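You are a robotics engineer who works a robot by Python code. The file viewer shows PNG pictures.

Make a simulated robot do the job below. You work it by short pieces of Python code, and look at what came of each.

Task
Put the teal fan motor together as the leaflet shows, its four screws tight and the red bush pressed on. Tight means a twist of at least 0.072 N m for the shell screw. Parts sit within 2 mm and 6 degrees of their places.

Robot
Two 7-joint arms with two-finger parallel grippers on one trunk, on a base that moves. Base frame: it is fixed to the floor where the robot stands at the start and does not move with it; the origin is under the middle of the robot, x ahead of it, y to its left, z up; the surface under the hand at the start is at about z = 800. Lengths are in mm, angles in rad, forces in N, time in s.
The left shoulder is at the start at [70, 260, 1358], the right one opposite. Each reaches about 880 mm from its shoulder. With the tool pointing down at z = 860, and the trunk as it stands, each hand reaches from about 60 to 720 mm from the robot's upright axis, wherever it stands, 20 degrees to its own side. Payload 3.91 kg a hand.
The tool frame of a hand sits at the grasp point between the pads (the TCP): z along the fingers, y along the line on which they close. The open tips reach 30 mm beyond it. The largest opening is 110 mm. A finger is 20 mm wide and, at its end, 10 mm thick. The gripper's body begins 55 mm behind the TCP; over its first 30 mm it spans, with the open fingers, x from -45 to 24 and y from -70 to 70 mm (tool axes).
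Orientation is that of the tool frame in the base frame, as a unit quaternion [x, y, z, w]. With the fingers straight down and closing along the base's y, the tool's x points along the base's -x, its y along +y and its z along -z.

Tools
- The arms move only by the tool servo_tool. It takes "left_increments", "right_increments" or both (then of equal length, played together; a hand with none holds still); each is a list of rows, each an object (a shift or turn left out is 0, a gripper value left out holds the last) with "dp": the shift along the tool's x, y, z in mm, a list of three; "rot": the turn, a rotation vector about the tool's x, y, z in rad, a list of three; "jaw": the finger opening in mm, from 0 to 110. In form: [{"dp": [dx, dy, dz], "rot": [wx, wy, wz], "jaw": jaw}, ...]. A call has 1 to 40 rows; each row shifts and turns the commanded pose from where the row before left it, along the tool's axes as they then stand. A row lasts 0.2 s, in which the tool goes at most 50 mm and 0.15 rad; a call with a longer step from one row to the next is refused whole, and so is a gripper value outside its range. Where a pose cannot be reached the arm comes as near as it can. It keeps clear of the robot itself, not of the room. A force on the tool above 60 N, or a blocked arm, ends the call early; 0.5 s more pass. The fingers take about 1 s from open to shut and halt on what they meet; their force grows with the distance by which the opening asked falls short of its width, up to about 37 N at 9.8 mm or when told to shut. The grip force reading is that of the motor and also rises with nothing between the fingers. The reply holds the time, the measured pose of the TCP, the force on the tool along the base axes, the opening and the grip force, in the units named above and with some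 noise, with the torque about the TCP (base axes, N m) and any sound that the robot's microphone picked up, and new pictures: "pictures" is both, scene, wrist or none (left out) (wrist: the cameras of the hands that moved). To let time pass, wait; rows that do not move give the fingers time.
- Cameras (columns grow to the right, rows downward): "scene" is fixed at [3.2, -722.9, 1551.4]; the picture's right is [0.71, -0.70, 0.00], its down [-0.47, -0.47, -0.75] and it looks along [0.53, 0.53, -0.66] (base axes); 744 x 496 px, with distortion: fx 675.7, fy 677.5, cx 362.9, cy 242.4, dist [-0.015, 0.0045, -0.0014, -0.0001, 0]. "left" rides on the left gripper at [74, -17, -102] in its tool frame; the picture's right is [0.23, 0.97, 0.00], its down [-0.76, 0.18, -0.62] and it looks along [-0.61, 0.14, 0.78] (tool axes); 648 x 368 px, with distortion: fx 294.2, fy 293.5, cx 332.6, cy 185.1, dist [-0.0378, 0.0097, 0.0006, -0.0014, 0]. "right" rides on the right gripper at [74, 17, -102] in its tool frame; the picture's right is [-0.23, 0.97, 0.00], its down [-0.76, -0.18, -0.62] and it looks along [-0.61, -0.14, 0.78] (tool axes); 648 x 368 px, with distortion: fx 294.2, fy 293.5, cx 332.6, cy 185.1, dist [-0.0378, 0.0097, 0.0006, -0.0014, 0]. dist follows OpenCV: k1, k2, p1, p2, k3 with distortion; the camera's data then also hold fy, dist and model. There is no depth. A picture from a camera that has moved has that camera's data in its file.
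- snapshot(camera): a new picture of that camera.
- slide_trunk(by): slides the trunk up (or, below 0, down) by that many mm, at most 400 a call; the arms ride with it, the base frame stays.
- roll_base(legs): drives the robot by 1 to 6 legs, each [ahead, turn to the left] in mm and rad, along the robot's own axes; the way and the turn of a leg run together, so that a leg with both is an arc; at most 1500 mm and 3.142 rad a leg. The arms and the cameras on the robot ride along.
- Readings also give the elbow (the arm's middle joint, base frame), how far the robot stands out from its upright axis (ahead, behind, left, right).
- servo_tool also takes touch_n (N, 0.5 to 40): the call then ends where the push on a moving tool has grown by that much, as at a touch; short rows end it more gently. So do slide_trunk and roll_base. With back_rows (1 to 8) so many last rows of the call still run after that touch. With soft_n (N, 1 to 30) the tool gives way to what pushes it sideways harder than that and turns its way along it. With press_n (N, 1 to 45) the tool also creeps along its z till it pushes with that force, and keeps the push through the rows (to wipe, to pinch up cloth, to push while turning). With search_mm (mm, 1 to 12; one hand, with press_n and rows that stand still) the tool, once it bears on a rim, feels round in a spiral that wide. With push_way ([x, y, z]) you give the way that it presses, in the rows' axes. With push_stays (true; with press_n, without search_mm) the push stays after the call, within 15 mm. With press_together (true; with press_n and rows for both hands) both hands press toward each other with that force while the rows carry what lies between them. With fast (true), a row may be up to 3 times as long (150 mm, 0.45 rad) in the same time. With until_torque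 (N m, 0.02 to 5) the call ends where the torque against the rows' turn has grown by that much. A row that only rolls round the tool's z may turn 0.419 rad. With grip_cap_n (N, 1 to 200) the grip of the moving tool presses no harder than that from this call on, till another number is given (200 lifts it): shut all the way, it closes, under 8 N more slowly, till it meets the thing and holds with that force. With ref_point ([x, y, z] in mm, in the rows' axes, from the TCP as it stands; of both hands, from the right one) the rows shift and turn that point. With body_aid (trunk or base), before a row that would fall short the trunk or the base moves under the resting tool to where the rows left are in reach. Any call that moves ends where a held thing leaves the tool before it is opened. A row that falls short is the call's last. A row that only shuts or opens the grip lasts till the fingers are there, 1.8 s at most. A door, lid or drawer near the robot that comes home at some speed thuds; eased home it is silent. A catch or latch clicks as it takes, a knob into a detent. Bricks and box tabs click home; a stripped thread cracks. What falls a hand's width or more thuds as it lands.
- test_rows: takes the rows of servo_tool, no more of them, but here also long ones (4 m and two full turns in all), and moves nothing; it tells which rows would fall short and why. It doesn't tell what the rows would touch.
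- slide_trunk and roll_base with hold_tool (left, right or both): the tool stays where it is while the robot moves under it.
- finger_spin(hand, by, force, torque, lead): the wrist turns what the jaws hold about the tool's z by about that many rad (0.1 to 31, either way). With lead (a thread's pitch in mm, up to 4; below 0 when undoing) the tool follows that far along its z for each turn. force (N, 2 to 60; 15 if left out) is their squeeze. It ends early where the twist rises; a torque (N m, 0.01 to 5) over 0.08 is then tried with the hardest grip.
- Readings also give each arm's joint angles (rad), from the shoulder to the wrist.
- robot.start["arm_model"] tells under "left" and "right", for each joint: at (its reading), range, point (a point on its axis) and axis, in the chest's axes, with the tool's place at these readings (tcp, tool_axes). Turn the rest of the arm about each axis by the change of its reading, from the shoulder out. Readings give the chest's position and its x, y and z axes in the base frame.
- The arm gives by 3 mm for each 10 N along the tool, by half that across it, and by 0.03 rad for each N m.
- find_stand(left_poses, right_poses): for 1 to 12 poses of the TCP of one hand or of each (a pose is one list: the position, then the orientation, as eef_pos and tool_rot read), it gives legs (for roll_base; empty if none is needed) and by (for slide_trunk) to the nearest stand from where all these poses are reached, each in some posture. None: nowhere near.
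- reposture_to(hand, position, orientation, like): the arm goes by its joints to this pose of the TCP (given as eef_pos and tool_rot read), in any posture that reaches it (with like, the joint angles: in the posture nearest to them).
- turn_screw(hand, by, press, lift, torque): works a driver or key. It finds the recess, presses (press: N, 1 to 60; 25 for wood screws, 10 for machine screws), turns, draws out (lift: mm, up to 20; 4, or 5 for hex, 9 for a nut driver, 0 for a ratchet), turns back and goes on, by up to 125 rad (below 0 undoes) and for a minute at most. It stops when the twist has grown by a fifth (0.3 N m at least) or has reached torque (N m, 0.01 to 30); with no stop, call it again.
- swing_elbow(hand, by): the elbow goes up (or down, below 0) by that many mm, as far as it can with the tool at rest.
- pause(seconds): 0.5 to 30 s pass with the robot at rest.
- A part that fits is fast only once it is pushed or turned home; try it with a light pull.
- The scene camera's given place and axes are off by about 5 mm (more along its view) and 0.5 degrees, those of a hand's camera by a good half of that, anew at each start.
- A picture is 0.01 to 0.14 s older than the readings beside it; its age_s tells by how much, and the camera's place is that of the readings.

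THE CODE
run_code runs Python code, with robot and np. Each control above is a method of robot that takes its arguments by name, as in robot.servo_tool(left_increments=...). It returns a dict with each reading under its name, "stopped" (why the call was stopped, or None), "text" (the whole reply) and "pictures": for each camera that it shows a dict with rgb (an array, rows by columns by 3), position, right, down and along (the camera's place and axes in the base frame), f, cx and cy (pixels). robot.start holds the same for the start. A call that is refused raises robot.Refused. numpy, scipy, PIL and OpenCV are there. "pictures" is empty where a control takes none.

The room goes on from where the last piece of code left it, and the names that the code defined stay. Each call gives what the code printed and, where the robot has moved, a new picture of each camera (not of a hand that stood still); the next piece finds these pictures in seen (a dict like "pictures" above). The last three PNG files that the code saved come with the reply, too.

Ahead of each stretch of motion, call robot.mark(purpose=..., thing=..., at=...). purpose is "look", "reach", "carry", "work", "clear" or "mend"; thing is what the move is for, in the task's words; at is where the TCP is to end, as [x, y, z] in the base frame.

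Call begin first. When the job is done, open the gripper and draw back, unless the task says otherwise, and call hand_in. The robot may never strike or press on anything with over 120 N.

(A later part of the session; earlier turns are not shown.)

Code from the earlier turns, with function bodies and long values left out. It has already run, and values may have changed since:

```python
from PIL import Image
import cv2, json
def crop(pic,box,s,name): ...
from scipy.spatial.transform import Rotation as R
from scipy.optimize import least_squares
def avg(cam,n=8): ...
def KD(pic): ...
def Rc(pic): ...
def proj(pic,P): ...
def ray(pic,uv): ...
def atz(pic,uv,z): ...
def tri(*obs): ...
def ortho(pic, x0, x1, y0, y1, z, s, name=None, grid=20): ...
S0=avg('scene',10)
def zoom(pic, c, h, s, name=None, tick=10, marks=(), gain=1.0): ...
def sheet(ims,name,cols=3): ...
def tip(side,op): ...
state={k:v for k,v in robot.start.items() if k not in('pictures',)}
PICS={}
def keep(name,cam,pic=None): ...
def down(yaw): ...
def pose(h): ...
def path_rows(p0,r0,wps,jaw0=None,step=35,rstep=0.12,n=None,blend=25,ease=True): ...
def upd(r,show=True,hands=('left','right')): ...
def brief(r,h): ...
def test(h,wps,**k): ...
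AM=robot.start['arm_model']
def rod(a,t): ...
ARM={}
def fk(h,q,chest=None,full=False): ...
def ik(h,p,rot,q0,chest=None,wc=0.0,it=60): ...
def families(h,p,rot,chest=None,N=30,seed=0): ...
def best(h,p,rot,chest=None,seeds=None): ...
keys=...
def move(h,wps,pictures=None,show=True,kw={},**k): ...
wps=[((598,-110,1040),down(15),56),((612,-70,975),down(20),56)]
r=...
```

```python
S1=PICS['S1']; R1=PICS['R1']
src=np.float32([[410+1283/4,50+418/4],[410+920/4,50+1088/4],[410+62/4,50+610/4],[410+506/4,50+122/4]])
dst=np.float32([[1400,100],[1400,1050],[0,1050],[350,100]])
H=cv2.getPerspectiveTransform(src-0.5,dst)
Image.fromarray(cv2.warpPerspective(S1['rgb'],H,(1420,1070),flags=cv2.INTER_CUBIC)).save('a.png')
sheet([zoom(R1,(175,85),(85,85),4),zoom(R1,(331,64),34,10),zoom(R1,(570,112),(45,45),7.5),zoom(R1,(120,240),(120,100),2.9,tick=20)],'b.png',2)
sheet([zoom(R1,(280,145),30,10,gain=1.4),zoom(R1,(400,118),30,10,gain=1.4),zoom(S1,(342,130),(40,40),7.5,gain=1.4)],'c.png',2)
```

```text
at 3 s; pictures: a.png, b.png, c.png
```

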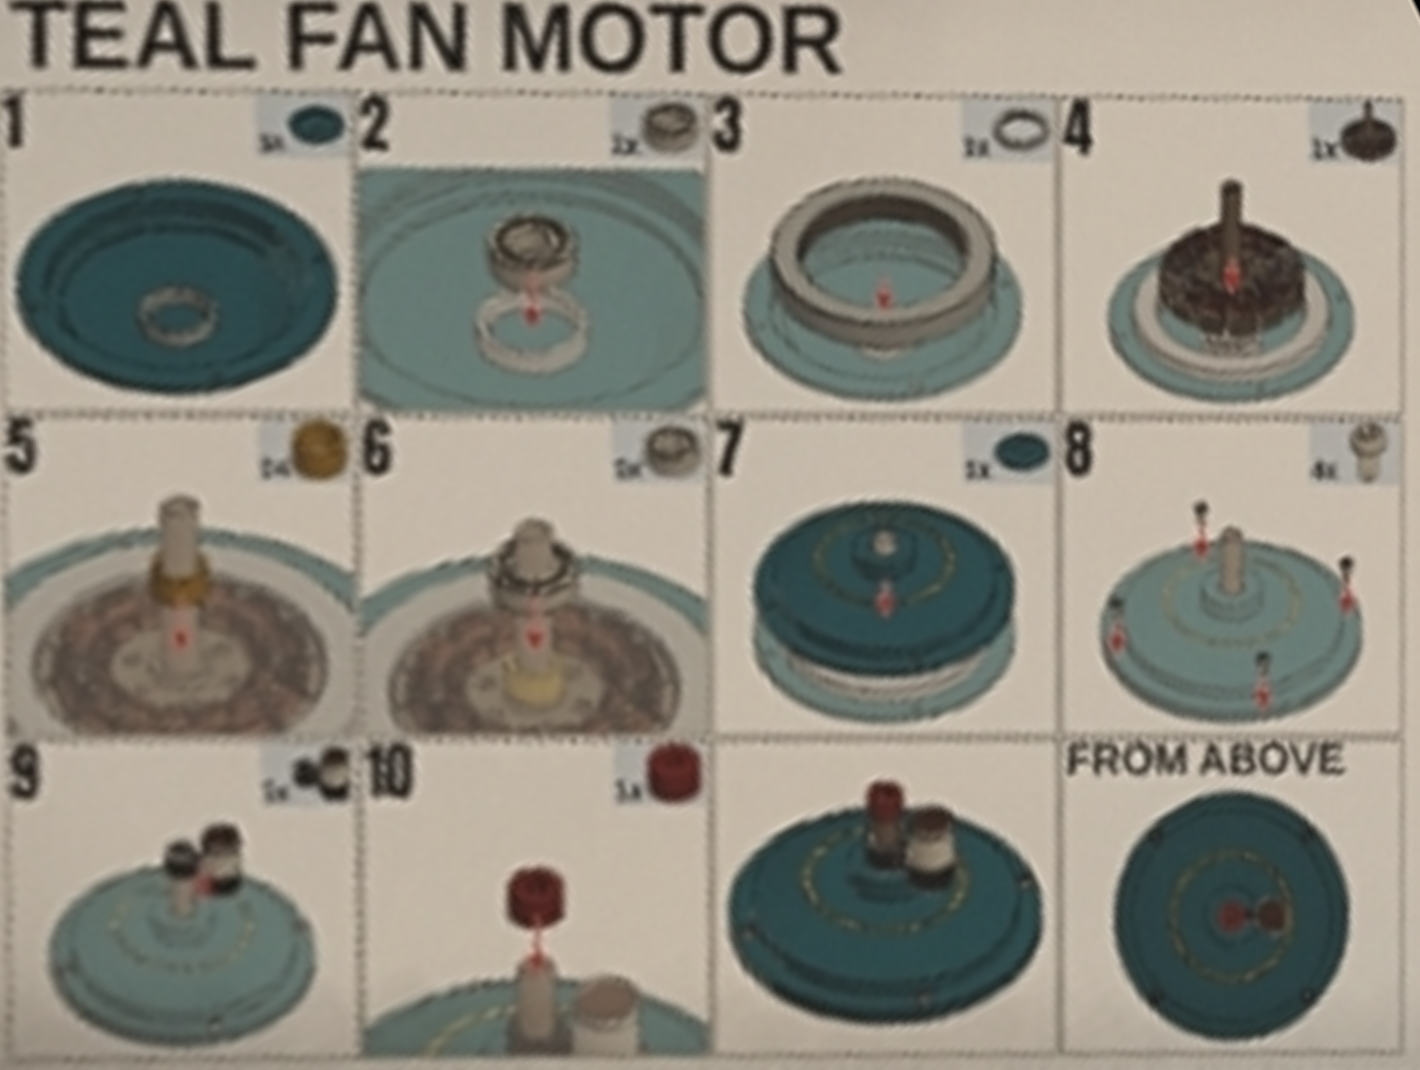

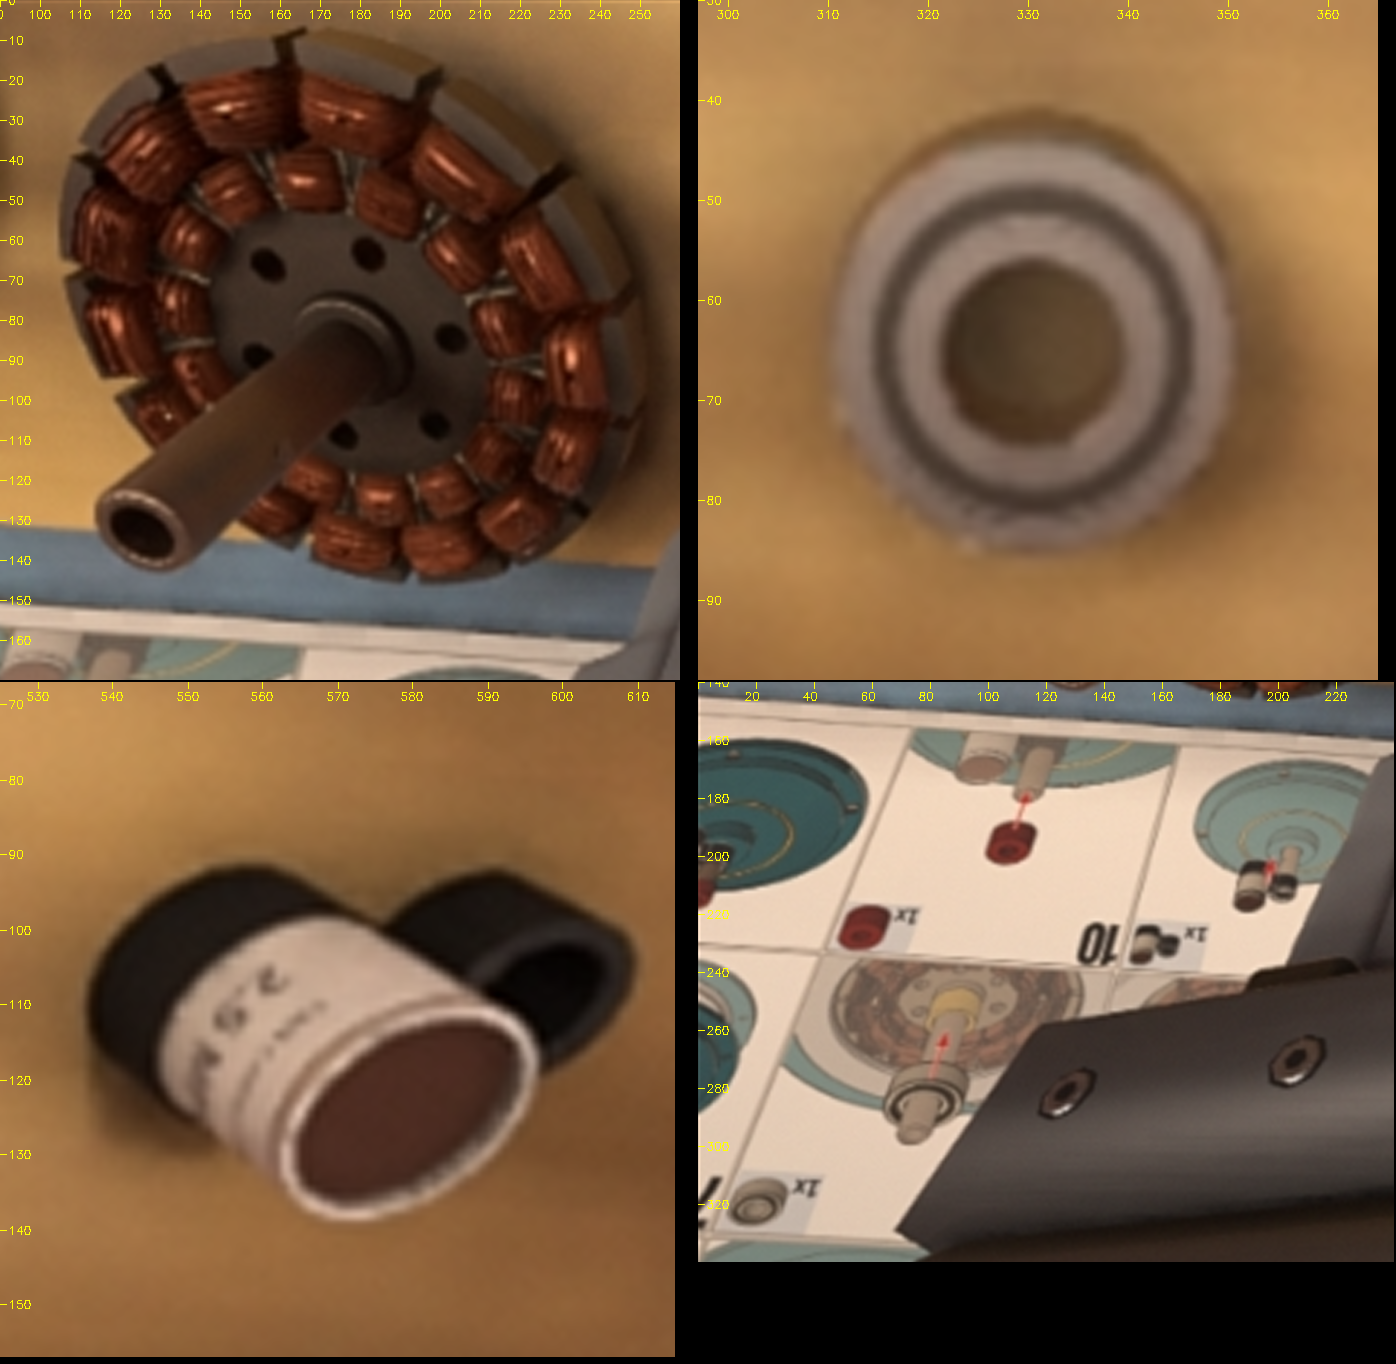

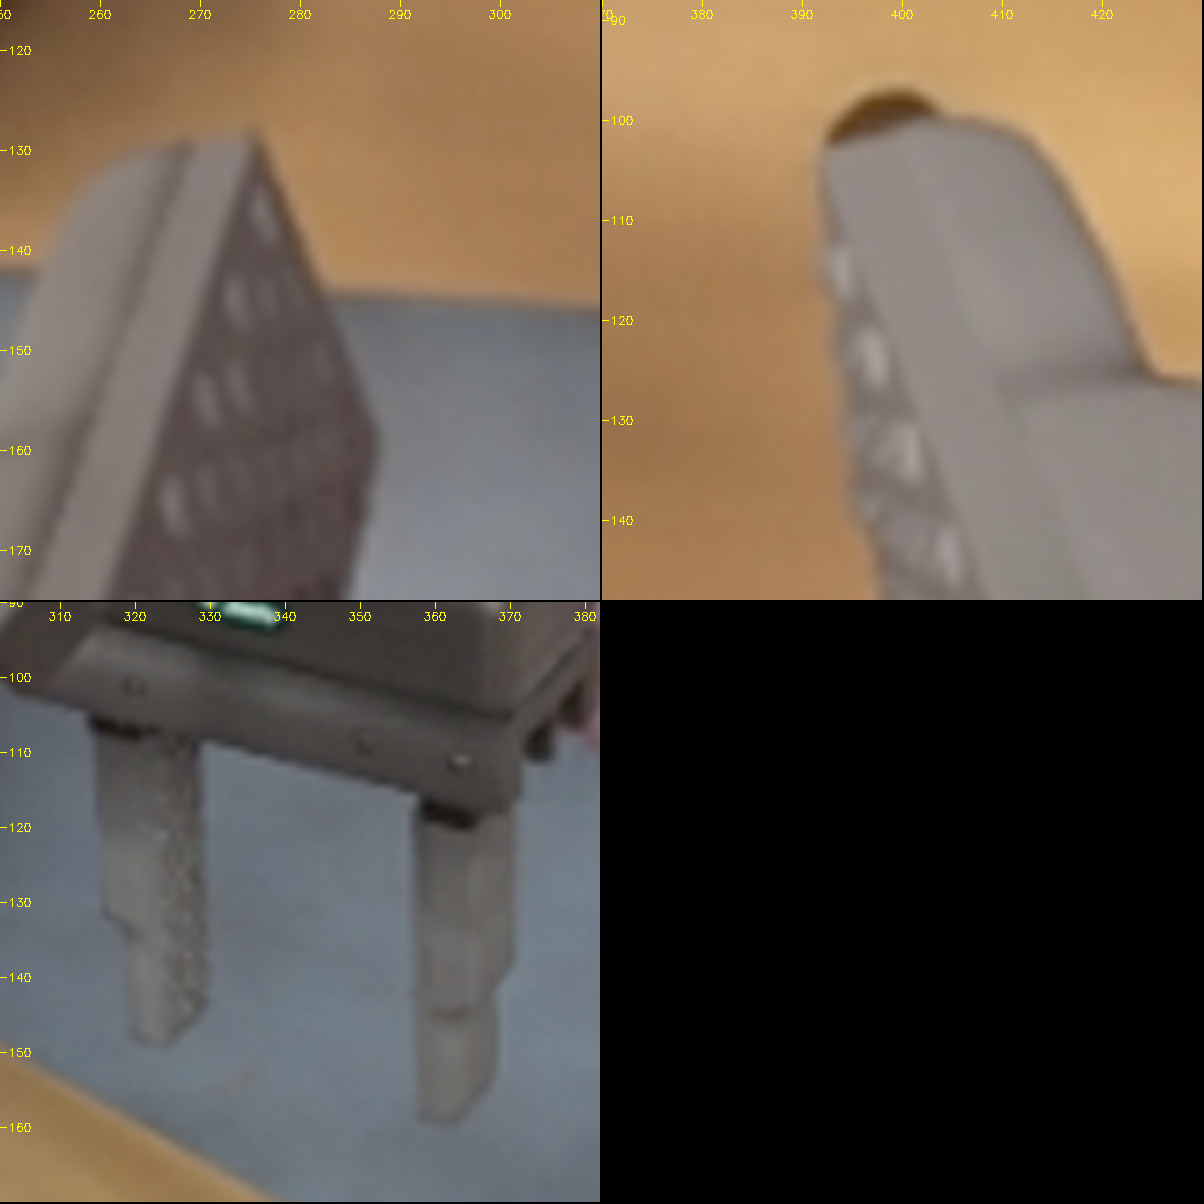

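```python
from scipy.ndimage import map_coordinates, gaussian_filter
from scipy.sparse import lil_matrix
PAR={}; PRI={}     # parameters and priors
def addpar(k,v,sig=None):
    if k not in PAR:
        PAR[k]=np.array(v,float).ravel()
        if sig is not None: PRI[k]=(PAR[k].copy(),np.array(sig,float))
addpar('c:scene',np.zeros(6),[5,5,7,.008,.008,.008])
for h in('left','right'): addpar('c:'+h,np.zeros(6),[3,3,3,.005,.005,.005])
MOUNT0={'left':(np.array([74,-17,-102.]),np.array([[0.23,0.97,0],[-0.76,0.18,-0.62],[-0.61,0.14,0.78]])),'right':(np.array([74,17,-102.]),np.array([[-0.23,0.97,0],[-0.76,-0.18,-0.62],[-0.61,-0.14,0.78]]))}
for h in MOUNT0:
    U,S_,V=np.linalg.svd(MOUNT0[h][1]); MOUNT0[h]=(MOUNT0[h][0],U@V); addpar('m:'+h,np.zeros(6),[4,4,4,.012,.012,.012])
addpar('pad',[9.5,30,0],[1,0.5,0.5])
def rv(v): 
    t=np.linalg.norm(v); return np.eye(3) if t<1e-12 else rod(np.asarray(v)/t,t)
def C(name,P=None):
    P=P or PAR; pic=PICS[name]
    if 'Rg' not in pic: pic['Rg']=Rc(pic)
    c=P['c:'+pic['cam']]; Rg=pic['Rg']; pos=pic['position']+Rg.T@c[:3]; Rm=rv(c[3:])@Rg
    k='p:'+name
    if k in P: pos=pos+P[k][:3]; Rm=Rm@rv(P[k][3:]).T
    o={a:pic[a] for a in('f','fy','cx','cy','dist','rgb','cam')}; o.update(position=pos,right=Rm[0],down=Rm[1],along=Rm[2],Rm=Rm); return o
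def Rc(pic):
    if 'Rm' in pic: return pic['Rm']
    U,S,V=np.linalg.svd(np.array([pic['right'],pic['down'],pic['along']],float)); return U@V
def Ctool(name,P=None):
    P=P or PAR; pic=PICS[name]; t,Rm=MOUNT0[pic['cam']]; m=P['m:'+pic['cam']]
    Rm=rv(m[3:])@Rm; o={a:pic[a] for a in('f','fy','cx','cy','dist','rgb','cam')}
    o.update(position=t+m[:3],right=Rm[0],down=Rm[1],along=Rm[2],Rm=Rm); return o
def tool(name,P=None):
    c=C(name,P); t=Ctool(name,P); Rt=c['Rm'].T@t['Rm']; return c['position']-Rt@t['position'],Rt
def circ(c,r,a): return np.stack([c[0]+r*np.cos(a),c[1]+r*np.sin(a),np.full_like(a,c[2])],-1)
def edges(cam,c,r,arcs=((0,360),),w=2.5,n=None,sign=0,mode='edge',thr=4,sm=0.6,rot=None):
    img=cam['rgb'].astype(np.float32); c=np.array(c,float)
    f=(lambda a,rr:circ(c,rr,a)) if rot is None else (lambda a,rr:c+circ(np.zeros(3),rr,a)@rot.T)
    rp=np.linalg.norm(np.diff(proj(cam,f(np.linspace(0,2*np.pi,30),r)),axis=0),axis=1).sum()
    n=n or int(np.clip(rp/1.5,24,120))
    a=np.concatenate([np.radians(np.arange(a0,a1,360/n)) for a0,a1 in arcs])
    uv=proj(cam,f(a,r)); t=proj(cam,f(a+1e-3,r))-uv; t/=np.linalg.norm(t,axis=1)[:,None]
    nr=np.c_[t[:,1],-t[:,0]]; nr*=np.sign(((proj(cam,f(a,r+0.1))-uv)*nr).sum(1))[:,None]
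    s=np.arange(-w-2,w+2.01,0.1); out=[]
    for k in range(len(a)):
        if not(3<uv[k,0]<img.shape[1]-4 and 3<uv[k,1]<img.shape[0]-4): continue
        pr=0
        for o in(-0.7,0,0.7):
            q=uv[k]+s[:,None]*nr[k]+o*t[k]
            pr=pr+np.stack([map_coordinates(img[...,ch],[q[:,1],q[:,0]],order=1,mode='nearest') for ch in range(3)],-1)/3
        if mode=='edge':
            g=gaussian_filter(pr,(sm*10,0),order=(1,0))*10
            m=np.linalg.norm(g,axis=1) if sign==0 else (sign*g.sum(1)/1.73 if np.isscalar(sign) else g@np.array(sign,float))
        else:
            g=gaussian_filter(pr,(sm*10,0),order=(2,0))*100; m=-(sign*g.sum(1)/1.73 if np.isscalar(sign) else g@np.array(sign,float))
        m=m[20:-20]; i=int(np.argmax(m))
        if 0<i<len(m)-1 and m[i]>thr: out.append(uv[k]+s[20+i]*nr[k])
    return np.array(out).reshape(-1,2)
def cres(cam,uv,c,r):
    X=atz(cam,uv,c[2]); a=np.arctan2(X[:,1]-c[1],X[:,0]-c[0])
    p=proj(cam,circ(c,r,a)); t=proj(cam,circ(c,r,a+1e-3))-p; t/=np.linalg.norm(t,axis=1)[:,None]
    return (uv-p)[:,0]*t[:,1]-(uv-p)[:,1]*t[:,0]
def fitc(cam,c,r,fix='z',iters=3,w=3,**k):
    c=np.array(c,float)
    for it in range(iters):
        e=edges(cam,c,r,w=w if it==0 else 1.5,**k)
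        if fix=='z': un=lambda x:(np.array([x[0],x[1],c[2]]),x[2]); x0=[c[0],c[1],r]
        elif fix=='r': un=lambda x:(np.array(x),r); x0=list(c)
        elif fix=='zr': un=lambda x:(np.array([x[0],x[1],c[2]]),r); x0=list(c[:2])
        elif fix=='xy': un=lambda x:(np.array([c[0],c[1],x[0]]),x[1]); x0=[c[2],r]
        s=least_squares(lambda x:cres(cam,e,*un(x)),x0,loss='soft_l1',f_scale=0.2)
        c,r=un(s.x)
    res=cres(cam,e,c,r); good=np.abs(res)<max(0.5,3*np.median(np.abs(res)))
    return c,r,e[good],float(np.sqrt(np.mean(res[good]**2)))
OBS={}
def usepic(n):
    if PICS[n]['cam']!='scene' and 'p:'+n not in PAR:
        addpar('p:'+n,np.zeros(6),PSIG)
        h=PICS[n]['cam']; s=PICS[n]['st']; p0=np.array(s[h+'_eef_pos']); R0_=R.from_quat(s[h+'_tool_rot']).as_matrix()
        def f(P,n=n,p0=p0,R0_=R0_):
            p,Rt=tool(n,P); E=Rt@R0_.T
            return np.r_[(p-p0)/1.5,np.array([E[2,1]-E[1,2],E[0,2]-E[2,0],E[1,0]-E[0,1]])/2/0.004]
        OBS['read',n]=(f,['p:'+n,'c:'+h,'m:'+h])
    return ['c:'+PICS[n]['cam']]+(['p:'+n] if 'p:'+n in PAR else [])
PSIG=[0.7,0.7,0.7,.001,.001,.001]
def opt(name,obs,sig=0.35):
    if 'x:'+name not in PAR: addpar('x:'+name,tri(*[(C(n),uv) for n,uv in obs.items()])[0])
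    for n,uv in obs.items():
        OBS[name,n]=(lambda P,n=n,uv=np.array(uv,float):(proj(C(n,P),P['x:'+name])-uv)/sig,usepic(n)+['x:'+name])
def getc(ax,name,P=None):
    P=P or PAR; return np.r_[P['a:'+ax],P['z:'+name]],P['r:'+name][0]
def ocirc(ax,name,n,e,c,r,sig=0.3,rname=None):
    addpar('a:'+ax,c[:2]); addpar('z:'+name,[c[2]]); rk='r:'+(rname or name); addpar(rk,[r])
    sg=sig*max(1,np.sqrt(len(e)/12))
    OBS[name,n]=(lambda P:cres(C(n,P),e,np.r_[P['a:'+ax],P['z:'+name]],P[rk][0])/sg,usepic(n)+['a:'+ax,'z:'+name,rk])
def ofinger(n,lst,sig=0.5):
    h=PICS[n]['cam']; op=PICS[n]['st'][h+'_opening']
    def f(P):
        pw,pz,py=P['pad']; X=np.array([[sx*pw,sy*(op/2+py),pz] for sx,sy,uv in lst])
        return ((proj(Ctool(n,P),X)-np.array([l[2] for l in lst]))/sig).ravel()
    OBS['finger',n]=(f,['m:'+h,'pad'])
def solve(iters=8,show=True):
    used=set(k for f,d in OBS.values() for k in d); keys=[k for k in PAR if k in used]; idx={}; N=0
    for k in keys: idx[k]=N; N+=len(PAR[k])
    for it in range(iters):
        A=np.eye(N)*1e-6; b=np.zeros(N); cost=0
        for key,(f,deps) in OBS.items():
            r0=f(PAR); w=1/np.sqrt(1+(r0/2)**2); cols=[]; J=[]
            for d in deps:
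                for j in range(len(PAR[d])):
                    ep=1e-5 if (d[:2] in('c:','p:','m:') and j>2) else 1e-3
                    PAR[d][j]+=ep; J.append((f(PAR)-r0)/ep); PAR[d][j]-=ep; cols.append(idx[d]+j)
            J=np.array(J).T; A[np.ix_(cols,cols)]+=J.T@(J*w[:,None]); b[cols]-=J.T@(w*r0); cost+=(w*r0*r0).sum()
        for k in keys:
            if k in PRI:
                m,s=PRI[k]; i=np.arange(idx[k],idx[k]+len(m)); A[i,i]+=1/s**2; b[i]-=(PAR[k]-m)/s**2; cost+=(((PAR[k]-m)/s)**2).sum()
        dx=np.linalg.solve(A,b)
        for k in keys: PAR[k]+=dx[idx[k]:idx[k]+len(PAR[k])]
        if np.abs(dx).max()<0.01: break
    global COV,IDX
    COV=np.linalg.inv(A); IDX=idx
    if show:
        print('cost %.1f'%cost,'it',it)
        bad=[(k,round(float(np.sqrt(np.mean(f(PAR)**2))),1)) for k,(f,d) in OBS.items() if np.sqrt(np.mean(f(PAR)**2))>1.5]; print('large:',bad)
def showp(pref):
    for k in PAR:
        if k.startswith(pref) and k in IDX:
            v=PAR[k].copy(); s=np.sqrt(np.diag(COV)[IDX[k]:IDX[k]+len(v)])
            if len(v)==6: v[3:]*=57.3; s[3:]*=57.3
            print(k,v,'+-',s)
def blob(pic,uv,rad=4,dark=True):
    g=pic['rgb'].astype(float).sum(2); uv=np.array(uv,float)
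    for it in range(3):
        x0,y0=int(round(uv[0])),int(round(uv[1])); k=int(np.ceil(rad))+1
        Y,X=np.mgrid[y0-k:y0+k+1,x0-k:x0+k+1]; d=np.hypot(X-uv[0],Y-uv[1]); v=g[Y,X]*(1 if dark else -1)
        bg=np.median(v[(d>rad-1)&(d<=rad+0.5)]); w=np.clip(bg-v,0,None)*(d<=rad); w=np.clip(w-0.25*w.max(),0,None)
        uv=np.array([(w*X).sum(),(w*Y).sum()])/w.sum()
    return uv
opt('cornerL',{'S0':(250.7,120),'L0':(380,104.5)},0.7); opt('cornerR',{'S0':(565,299),'R0':(268,163.3)},0.7)
opt('peg',{'S0':(333.7,187.3),'L0':(143,15.8),'R0':(588.4,54.8)},0.5)
opt('captop',{'S0':(271.6,143.4),'L0':(271.3,37.4),'R1':(579.3,124.2)},0.5)
opt('cliptop',{'S0':(259.8,149.3),'L0':(302.7,33.2)},0.5)
opt('spacertop',{'S0':(232.8,129),'L0':(381.4,62)},0.5)
opt('shafttop',{'S0':(412.7,189.6),'R1':(125.3,132.3)},0.5)
opt('b2',{'S0':(347.8,212.5),'R0':(533.2,42),'R1':(330.7,65.2)},0.4)
hS=[(399.6,223.8),(399.4,232.2),(410.5,236.8),(421.8,233),(421.8,224.6)]
hR0=[(439.6,73),(451.6,83),(422.2,80.2),(417.8,97),(429.6,106)]
hR1=[(157,66),(182,63.6),(202.6,84.4),(198.8,106),(175.8,108.6),(154.3,89)]
X=[atz(S0,blob(S0,u,3),846) for u in hS]
for i,x in enumerate(X):
    o={'S0':blob(S0,hS[i],3)}
    for n,l,rad in(('R0',hR0,4),('R1',hR1,6)):
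        d=np.linalg.norm(np.array(l)-proj(PICS[n],x),axis=1)
        if d.min()<9 and not(n=='R1' and d.argmin()>3): o[n]=blob(PICS[n],l[d.argmin()],rad)
    print(i,o)
    if len(o)>1: opt('sh%d'%i,o,0.3)
ofinger('L0',[(1,-1,(220.4,97.6)),(-1,-1,(220.4,133.8)),(1,1,(441.5,145.2)),(-1,1,(425.8,174.5))])
ofinger('R0',[(1,-1,(226.6,138.8)),(-1,-1,(242,168.8)),(1,1,(449,91.5)),(-1,1,(449,128))])
ofinger('R1',[(1,-1,(275.6,127.8)),(-1,-1,(288,158.8)),(1,1,(392,102.8))])
solve(); showp(('c:','m:','p:','pad','x:'))
```

```text
0 {'S0': array([399.64, 223.82]), 'R0': array([451.6 ,  83.16]), 'R1': array([202.6 ,  84.56])}
1 {'S0': array([399.22, 232.24]), 'R0': array([439.63,  73.09]), 'R1': array([182.01,  63.51])}
2 {'S0': array([410.52, 236.77]), 'R0': array([422.19,  80.15]), 'R1': array([156.87,  66.23])}
3 {'S0': array([421.88, 233.15]), 'R0': array([417.68,  97.06])}
4 {'S0': array([421.66, 224.48]), 'R0': array([429.68, 106.14])}
cost 16.0 it 3
large: []
c:scene [ 0.94  1.58 -0.39  0.09 -0.04 -0.  ] +- [3.84 3.99 4.69 0.21 0.2  0.23]
c:left [-0.25 -1.4   0.96 -0.11  0.01  0.06] +- [1.53 1.5  1.55 0.22 0.24 0.17]
c:right [-2.81  1.52  1.09  0.18  0.11 -0.05] +- [1.16 1.19 1.31 0.21 0.2  0.13]
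m:left [-1.35  0.13  0.35 -0.17  0.   -0.08] +- [0.77 0.89 0.89 0.29 0.29 0.13]
m:right [-2.98 -2.25 -0.78  0.13  0.06  0.21] +- [0.7  0.66 0.91 0.24 0.23 0.11]
pad [ 9.72 29.95  0.88] +- [0.1  0.48 0.26]
x:cornerL [691.05 298.55 809.56] +- [2.43 2.78 4.31]
p:L0 [-0.02 -0.02 -0.09 -0.    0.    0.  ] +- [0.69 0.69 0.69 0.06 0.06 0.06]
x:cornerR [ 715.81 -439.58  808.82] +- [2.64 1.96 3.27]
p:R0 [ 0.25 -0.28  0.09 -0.   -0.01 -0.01] +- [0.6  0.62 0.63 0.05 0.05 0.05]
x:peg [644.83  -2.4  821.87] +- [1.45 1.49 2.3 ]
x:captop [628.67 147.66 852.01] +- [1.33 1.49 2.33]
p:R1 [-0.21  0.04 -0.08 -0.    0.01  0.  ] +- [0.59 0.62 0.63 0.06 0.06 0.05]
x:cliptop [622.17 178.98 826.79] +- [1.49 1.63 2.94]
x:spacertop [632.93 279.05 822.37] +- [1.73 2.28 3.68]
x:shafttop [ 637.54 -192.5   923.38] +- [1.33 1.27 1.72]
x:b2 [614.94 -71.14 821.43] +- [1.34 1.17 2.26]
x:sh0 [ 634.1  -172.61  845.65] +- [1.3  1.19 1.83]
x:sh1 [ 618.99 -186.19  845.31] +- [1.26 1.2  1.8 ]
x:sh2 [ 623.11 -206.31  845.34] +- [1.28 1.23 1.78]
x:sh3 [ 642.96 -212.69  844.88] +- [1.59 1.32 2.29]
x:sh4 [ 657.57 -199.06  846.05] +- [1.68 1.36 2.35]
at 3 s; pictures: none, as the robot has not moved
```

```python
A_=tri((C('S1'),(508,219.7)),(C('R0'),(370.5,185.8)),(C('R1'),(108.5,195.8)))
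B_=tri((C('S1'),(537.8,211.5)),(C('R0'),(347.5,212.5)),(C('R1'),(57,224.5)))
print(A_,B_)
# plane of the leaflet from the vanishing points of the scene picture's homography
c=C('S1'); d=ray(c,src-0.5)
e1=np.cross(np.cross(d[0],d[3]),np.cross(d[1],d[2])); e1/=np.linalg.norm(e1)
Hi=np.linalg.inv(H); q=cv2.perspectiveTransform(np.float32([[[0,100],[0,1050],[1400,100],[1400,1050]]]),Hi)[0]; dd=ray(c,q)
e2=np.cross(np.cross(dd[0],dd[1]),np.cross(dd[2],dd[3])); e2/=np.linalg.norm(e2)
if e1[1]>0: e1=-e1
if e2[2]>0: e2=-e2
print(e1,e2,e1@e2)
LEAF=(A_[0],e1,e2)
def planeimg(cam,o,e1,e2,u0,u1,v0,v1,s):
    U,V=np.meshgrid(np.arange(u0,u1,1/s),np.arange(v0,v1,1/s)); X=o+U[...,None]*e1+V[...,None]*e2
    uv=proj(cam,X).astype(np.float32); front=((X-cam['position'])@cam['along'])>0.4*np.linalg.norm(X-cam['position'],axis=-1)
    uv[~front]=-100
    return cv2.remap(cam['rgb'],uv[...,0],uv[...,1],cv2.INTER_CUBIC)
BOX=(-150,260,-190,60); s_=2
ims={n:planeimg(C(n),*LEAF,*BOX,s_) for n in('S1','R0','R1','L0')}
sheet(list(ims.values()),'a.png',2)
```

```text
(array([ 765.29, -290.36,  847.33]), [array([-0.34, -0.18]), array([-0.65,  0.06]), array([0.53, 0.16])]) (array([ 782.67, -330.05,  877.4 ]), [array([-0.36, -0.18]), array([-0.74, -0.06]), array([0.7 , 0.33])])
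[-0.   -1.    0.03] [-0.52 -0.02 -0.85] -0.0003108698519145742
at 3 s; pictures: a.png
```

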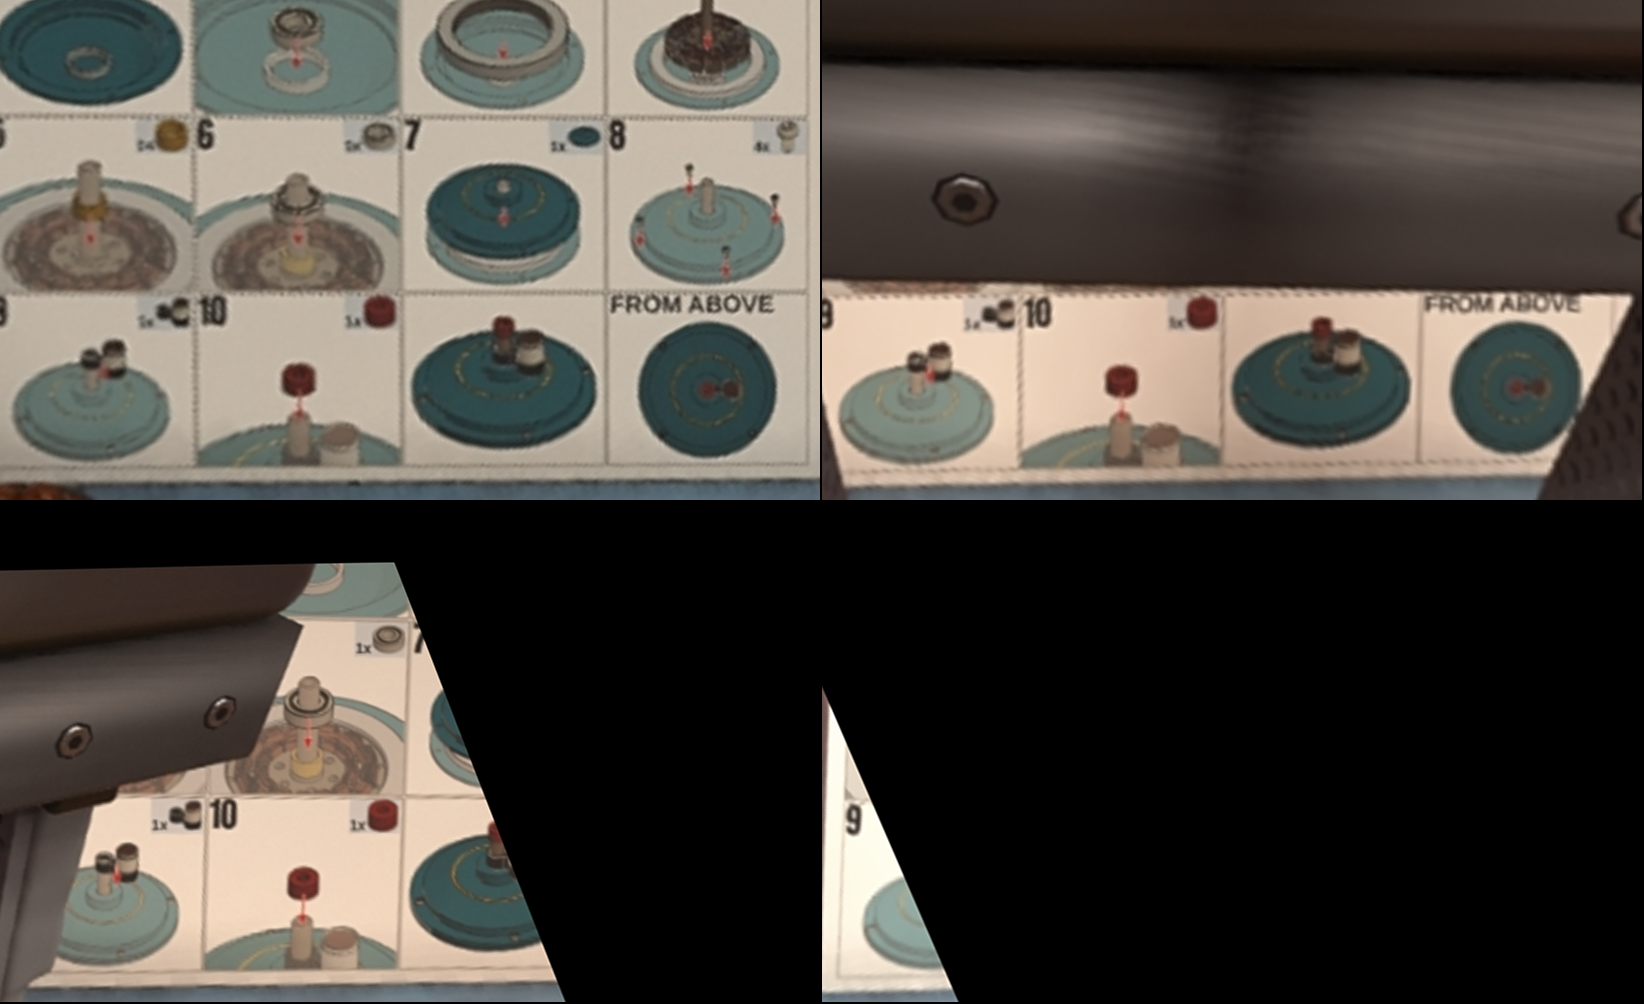

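```python
def match(ref,img,c,h=22,w=26):
    g=lambda i:cv2.GaussianBlur(i.astype(np.float32).mean(2),(0,0),1.5)
    a=g(ref); b=cv2.copyMakeBorder(g(img),60,60,60,60,cv2.BORDER_CONSTANT)
    x,y=c; T=a[y-h:y+h+1,x-h:x+h+1]; W=b[y-h-w+60:y+h+w+61,x-h-w+60:x+h+w+61]
    m=cv2.matchTemplate(W,T,cv2.TM_CCOEFF_NORMED); j,i=np.unravel_index(m.argmax(),m.shape)
    if not(0<i<2*w and 0<j<2*w): return None,0
    pk=lambda a,b,c:0.5*(a-c)/(a-2*b+c)
    return np.array([x+i-w+pk(*m[j,i-1:i+2]),y+j-w+pk(*m[j-1:j+2,i])]),m.max()
toX=lambda p:LEAF[0]+(BOX[0]+p[0]/s_)*LEAF[1]+(BOX[2]+p[1]/s_)*LEAF[2]
LF={'l0':(104,358),'l1':(174,318),'l2':(214,318),'l3':(298,380),'l4':(378,316),'l5':(516,340),'l6':(322,440),'l7':(718,389),'l8':(378,138),'l9':(298,200),'l10':(40,436)}
for k,c in LF.items():
    o={'S1':proj(C('S1'),toX(c))}
    for n in('R0','R1','L0'):
        p,sc=match(ims['S1'],ims[n],c)
        if sc>0.9: o[n]=proj(C(n),toX(p))
    print(k,list(o))
    if len(o)>1: opt(k,o,0.3)
solve()
def addcirc(ax,name,n,c,r,rname=None,sig=0.3,**k):
    c2,r2,e,rms=fitc(C(n),c,r,**k); print(name,n,c2,'r %.2f rms %.2f n %d'%(r2,rms,len(e)))
    ocirc(ax,name,n,e,c2,r2,rname=rname,sig=sig); return e
def lookc(n,cs,s=None,pad=8,marks=(),gain=1.2,size=620):
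    cam=C(n); a=np.linspace(0,2*np.pi,60); uv=[proj(cam,circ(c,r,a)) for c,r in cs]; al=np.vstack(uv)
    mid=(al.max(0)+al.min(0))/2; h=(al.max(0)-al.min(0)).max()/2+pad
    return zoom(cam,mid,h,s or size/(2*h),marks=list(marks) if len(marks) else uv,gain=gain,tick=10 if h<70 else 20)
out=[]
c0=atz(C('R0'),(291,69.5),829); print(c0)
for n in('R0','S1'):
    e=addcirc('ring','ringin',n,c0,56,sign=0,arcs=((0,360),) if n=='R0' else((130,310),),w=3)
    e2_=addcirc('ring','ringout',n,c0,75,arcs=((0,360),) if n=='R0' else((-50,130),),w=3)
    out.append(lookc(n,[(c0,76)],marks=[e,e2_]))
for n in('R0','R1','S1'):
    e=addcirc('b2','b2seal',n,PAR['x:b2'],13,rname='seal',mode='ridge',sign=-1,w=2,thr=1.5)
    out.append(lookc(n,[(PAR['x:b2'],18)],marks=[e]))
sheet(out,'a.png',3)
solve(); showp(('c:','m:','p:','pad','a:','z:','r:','x:c','x:sha','x:b2'))
```

```text
l0 ['S1', 'R0', 'R1']
l1 ['S1', 'R0', 'R1']
l2 ['S1', 'R0', 'R1']
l3 ['S1', 'R0', 'R1']
l4 ['S1', 'R0', 'R1']
l5 ['S1', 'R0', 'R1']
l6 ['S1', 'R0', 'R1']
l7 ['S1']
l8 ['S1', 'R1']
l9 ['S1', 'R1']
l10 ['S1', 'R0', 'L0']
cost 129.0 it 7
large: [(('l5', 'S1'), 10.2), (('l5', 'R0'), 8.6), (('l5', 'R1'), 14.8)]
[ 581.12 -356.    829.  ]
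ringin R0 [ 583.32 -355.57  829.  ] r 54.92 rms 0.13 n 59
ringout R0 [ 588.52 -359.19  829.  ] r 75.26 rms 0.16 n 50
ringin S1 [ 589.92 -357.11  829.  ] r 57.47 rms 0.18 n 58
ringout S1 [ 590.24 -357.25  829.  ] r 75.23 rms 0.16 n 60
b2seal R0 [614.78 -71.59 821.32] r 12.54 rms 0.09 n 47
b2seal R1 [615.16 -71.65 821.32] r 12.59 rms 0.18 n 59
b2seal S1 [615.28 -71.34 821.32] r 12.61 rms 0.14 n 25
cost 370.4 it 7
large: [(('sh1', 'S0'), 1.7), (('l5', 'S1'), 13.1), (('l5', 'R0'), 8.4), (('l5', 'R1'), 13.0)]
c:scene [-5.54 15.93  4.66 -0.73 -0.36  0.13] +- [2.52 3.2  3.23 0.16 0.13 0.15]
c:left [-0.75 -1.51  1.16  0.02  0.02  0.15] +- [1.5  1.49 1.48 0.22 0.2  0.15]
c:right [-3.07  1.83  0.52  0.37 -0.13 -0.07] +- [1.07 1.13 1.27 0.17 0.13 0.11]
m:left [-1.03  0.09  0.34 -0.05  0.01 -0.04] +- [0.77 0.82 0.88 0.29 0.27 0.13]
m:right [-2.39 -2.72 -0.81  0.31 -0.14  0.17] +- [0.65 0.55 0.89 0.22 0.19 0.11]
pad [ 9.74 29.84  0.92] +- [0.1  0.48 0.26]
x:cornerL [690.23 296.24 815.69] +- [2.24 2.37 3.63]
p:L0 [-0.01 -0.05 -0.1  -0.   -0.    0.  ] +- [0.69 0.69 0.69 0.06 0.06 0.06]
x:cornerR [ 716.02 -437.74  809.92] +- [2.23 1.74 2.68]
p:R0 [ 0.22 -0.49 -0.03  0.01  0.01 -0.02] +- [0.58 0.61 0.6  0.05 0.05 0.05]
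x:captop [628.61 147.56 855.23] +- [1.24 1.28 1.99]
p:R1 [-0.25  0.23  0.07  0.   -0.03  0.02] +- [0.58 0.61 0.61 0.05 0.05 0.05]
x:cliptop [622.68 178.45 830.27] +- [1.4  1.4  2.46]
x:shafttop [ 638.02 -191.55  924.11] +- [1.24 1.12 1.61]
x:b2 [615.72 -70.03 822.6 ] +- [1.24 1.08 1.95]
a:ring [ 588.   -356.42] +- [1.27 1.31]
z:ringin [824.21] +- [1.79]
r:ringin [54.77] +- [0.24]
z:ringout [831.46] +- [1.77]
r:ringout [74.9] +- [0.32]
a:b2 [615.62 -70.19] +- [1.19 1.03]
z:b2seal [822.84] +- [1.79]
r:seal [12.59] +- [0.07]
at 3 s; pictures: a.png
```

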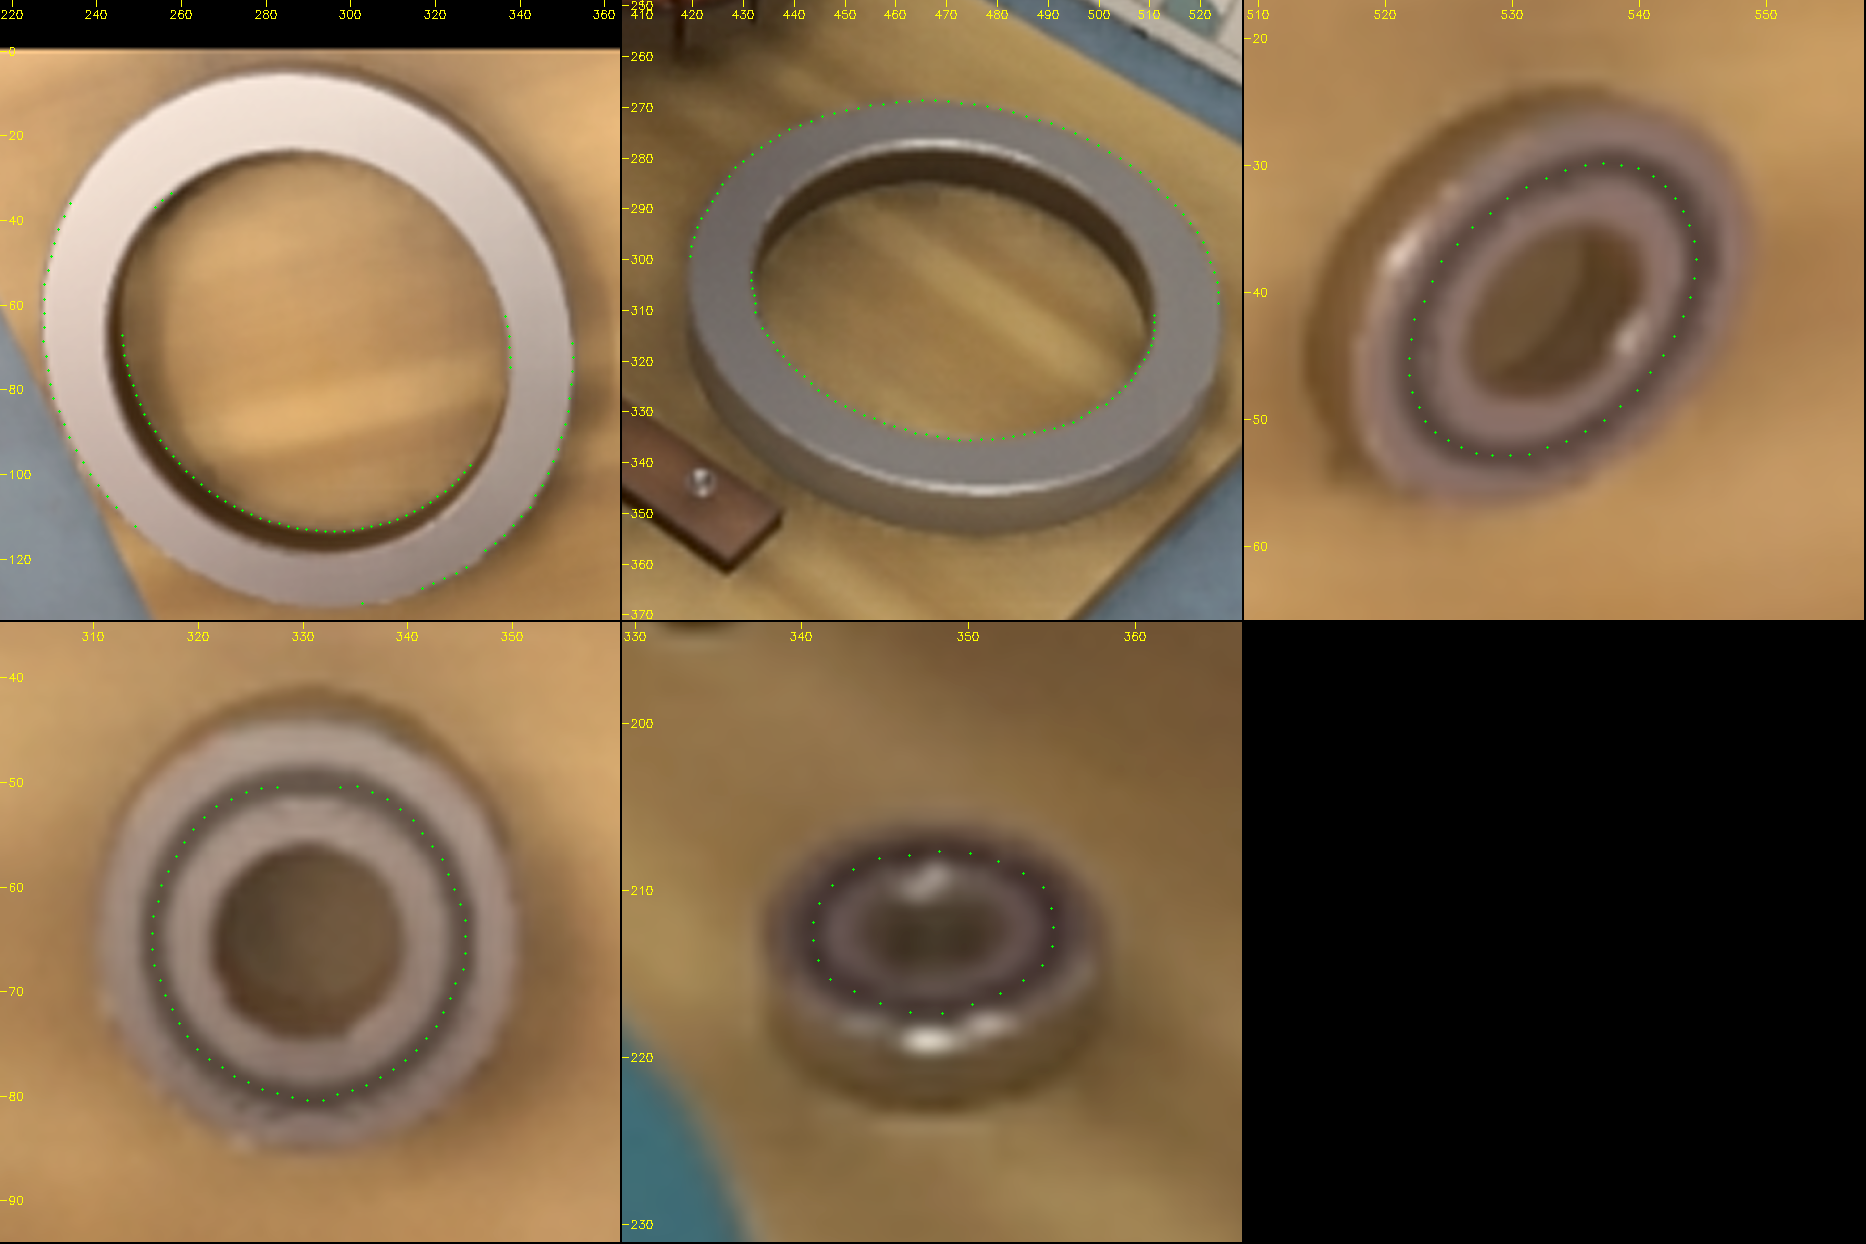

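```python
def drop(name,n=None):
    for k in list(OBS):
        if k[0]==name and (n is None or k[1]==n): del OBS[k]
drop('l5'); drop('ringin'); drop('ringout'); solve()
c0=np.array([589,-358,829.])
GRAYvsWOOD=np.array([0.5,0,-1.0])
out=[]
e=addcirc('ring','ringin','R0',c0,57,sign=-1,arcs=((120,330),),w=2.5)
e1_=addcirc('ring','ringlow','R0',[589,-358,811],57,rname='ringin',sign=-1,arcs=((-100,30),),w=2)
e2_=addcirc('ring','ringout','R0',c0,75,sign=GRAYvsWOOD,arcs=((-130,60),),w=2.5)
out.append(lookc('R0',[(c0,76)],marks=[e,e1_,e2_]))
e=addcirc('ring','ringin','S1',c0,57,arcs=((130,310),),w=2.5)
e1_=addcirc('ring','ringlow','S1',[589,-358,811],57,rname='ringin',sign=-1,arcs=((-30,100),),w=2)
e2_=addcirc('ring','ringout','S1',c0,75,arcs=((-50,120),),w=2.5)
out.append(lookc('S1',[(c0,76)],marks=[e,e1_,e2_]))
sheet(out,'a.png',2)
solve(); showp(('c:','m:','p:','pad','a:','z:','r:','x:c','x:sha','x:b2'))
print(tool('R1')[0],state['right_eef_pos'])
```

```text
cost 28.0 it 2
large: []
ringin R0 [ 586.67 -358.24  829.  ] r 53.01 rms 0.58 n 38
ringlow R0 [ 587.91 -359.18  811.  ] r 57.42 rms 0.07 n 44
Traceback (most recent call last):
  File "code15", line 11, in <module>
    e2_=addcirc('ring','ringout','R0',c0,75,sign=GRAYvsWOOD,arcs=((-130,60),),w=2.5)
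  File "code14", line 21, in addcirc
    c2,r2,e,rms=fitc(C(n),c,r,**k); print(name,n,c2,'r %.2f rms %.2f n %d'%(r2,rms,len(e)))
                ~~~~^^^^^^^^^^^^^^
  File "code12", line 64, in fitc
    e=edges(cam,c,r,w=w if it==0 else 1.5,**k)
  File "code12", line 51, in edges
    m=np.linalg.norm(g,axis=1) if sign==0 else (sign*g.sum(1)/1.73 if np.isscalar(sign) else g@np.array(sign,float))
                                  ^^^^^^^
ValueError: The truth value of an array with more than one element is ambiguous. Use a.any() or a.all()
at 3 s; pictures: none, as the robot has not moved
```

```python
drop('ringin'); drop('ringout'); drop('ringlow')
for k in('a:ring','z:ringin','z:ringout','z:ringlow','r:ringin','r:ringout'): PAR.pop(k,None)
c0=np.array([588,-359,829.]); out=[]
e=addcirc('ring','ringin','R0',c0,57.3,sign=(0,0,1.),arcs=((0,360),),w=2)
e1_=addcirc('ring','ringlow','R0',[588,-359,811],57.3,rname='ringin',sign=-1,arcs=((-100,30),),w=2)
e2_=addcirc('ring','ringout','R0',c0,75,sign=(0.5,0,-1.),arcs=((-100,60),),w=2)
out.append(lookc('R0',[(c0,76)],marks=[e,e1_,e2_]))
e=addcirc('ring','ringin','S1',c0,57,arcs=((130,310),),w=2.5)
e1_=addcirc('ring','ringlow','S1',[588,-359,811],57,rname='ringin',sign=-1,arcs=((-30,100),),w=2)
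e2_=addcirc('ring','ringout','S1',c0,75,arcs=((-50,120),),w=2.5)
out.append(lookc('S1',[(c0,76)],marks=[e,e1_,e2_]))
sheet(out,'a.png',2)
solve(); showp(('c:','m:','p:','pad','a:','z:','r:','x:c','x:sha','x:b2'))
print(tool('R1')[0],state['right_eef_pos'])
```

```text
ringin R0 [ 587.14 -358.96  829.  ] r 57.42 rms 0.25 n 120
ringlow R0 [ 587.99 -359.22  811.  ] r 57.36 rms 0.07 n 44
ringout R0 [ 588.32 -358.97  829.  ] r 75.21 rms 0.18 n 53
ringin S1 [ 588.98 -357.54  829.  ] r 57.51 rms 0.16 n 57
ringlow S1 [ 589.58 -356.86  811.  ] r 57.20 rms 0.17 n 44
ringout S1 [ 589.34 -357.65  829.  ] r 75.22 rms 0.16 n 57
cost 63.4 it 2
large: []
c:scene [ 1.72  2.88  2.76  0.04  0.01 -0.02] +- [2.39 3.08 3.24 0.15 0.12 0.13]
c:left [-0.4  -1.58  1.21 -0.08 -0.05  0.05] +- [1.49 1.49 1.48 0.22 0.2  0.14]
c:right [-2.48  1.96  0.86  0.06  0.22 -0.06] +- [1.06 1.11 1.26 0.16 0.13 0.11]
m:left [-1.33 -0.06  0.35 -0.15 -0.06 -0.08] +- [0.77 0.82 0.88 0.29 0.27 0.13]
m:right [-3.27 -2.05 -0.99  0.02  0.15  0.23] +- [0.64 0.53 0.89 0.21 0.18 0.11]
pad [ 9.72 29.94  0.9 ] +- [0.1  0.48 0.26]
x:cornerL [691.46 299.06 808.75] +- [2.23 2.4  3.59]
p:L0 [-0.02 -0.03 -0.11 -0.    0.    0.  ] +- [0.69 0.69 0.69 0.06 0.06 0.06]
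x:cornerR [ 714.07 -439.36  809.97] +- [2.19 1.71 2.64]
p:R0 [ 0.34 -0.37  0.18  0.02 -0.01 -0.03] +- [0.58 0.61 0.6  0.05 0.05 0.05]
x:captop [628.77 147.94 851.43] +- [1.23 1.28 1.96]
p:R1 [-0.32  0.11 -0.15 -0.02 -0.    0.02] +- [0.57 0.61 0.6  0.05 0.05 0.05]
x:cliptop [622.46 179.25 826.08] +- [1.39 1.39 2.41]
x:shafttop [ 637.39 -192.76  923.33] +- [1.23 1.1  1.59]
x:b2 [614.68 -71.28 821.34] +- [1.22 1.05 1.94]
a:b2 [614.58 -71.44] +- [1.17 1.  ]
z:b2seal [821.59] +- [1.77]
r:seal [12.58] +- [0.07]
a:ring [ 587.1  -358.37] +- [1.25 1.28]
z:ringin [830.49] +- [1.76]
r:ringin [57.19] +- [0.23]
z:ringlow [813.76] +- [1.79]
z:ringout [831.14] +- [1.78]
r:ringout [75.17] +- [0.38]
[611.68 -67.84 976.73] [611.2, -68.0, 976.5]
at 3 s; pictures: a.png
```

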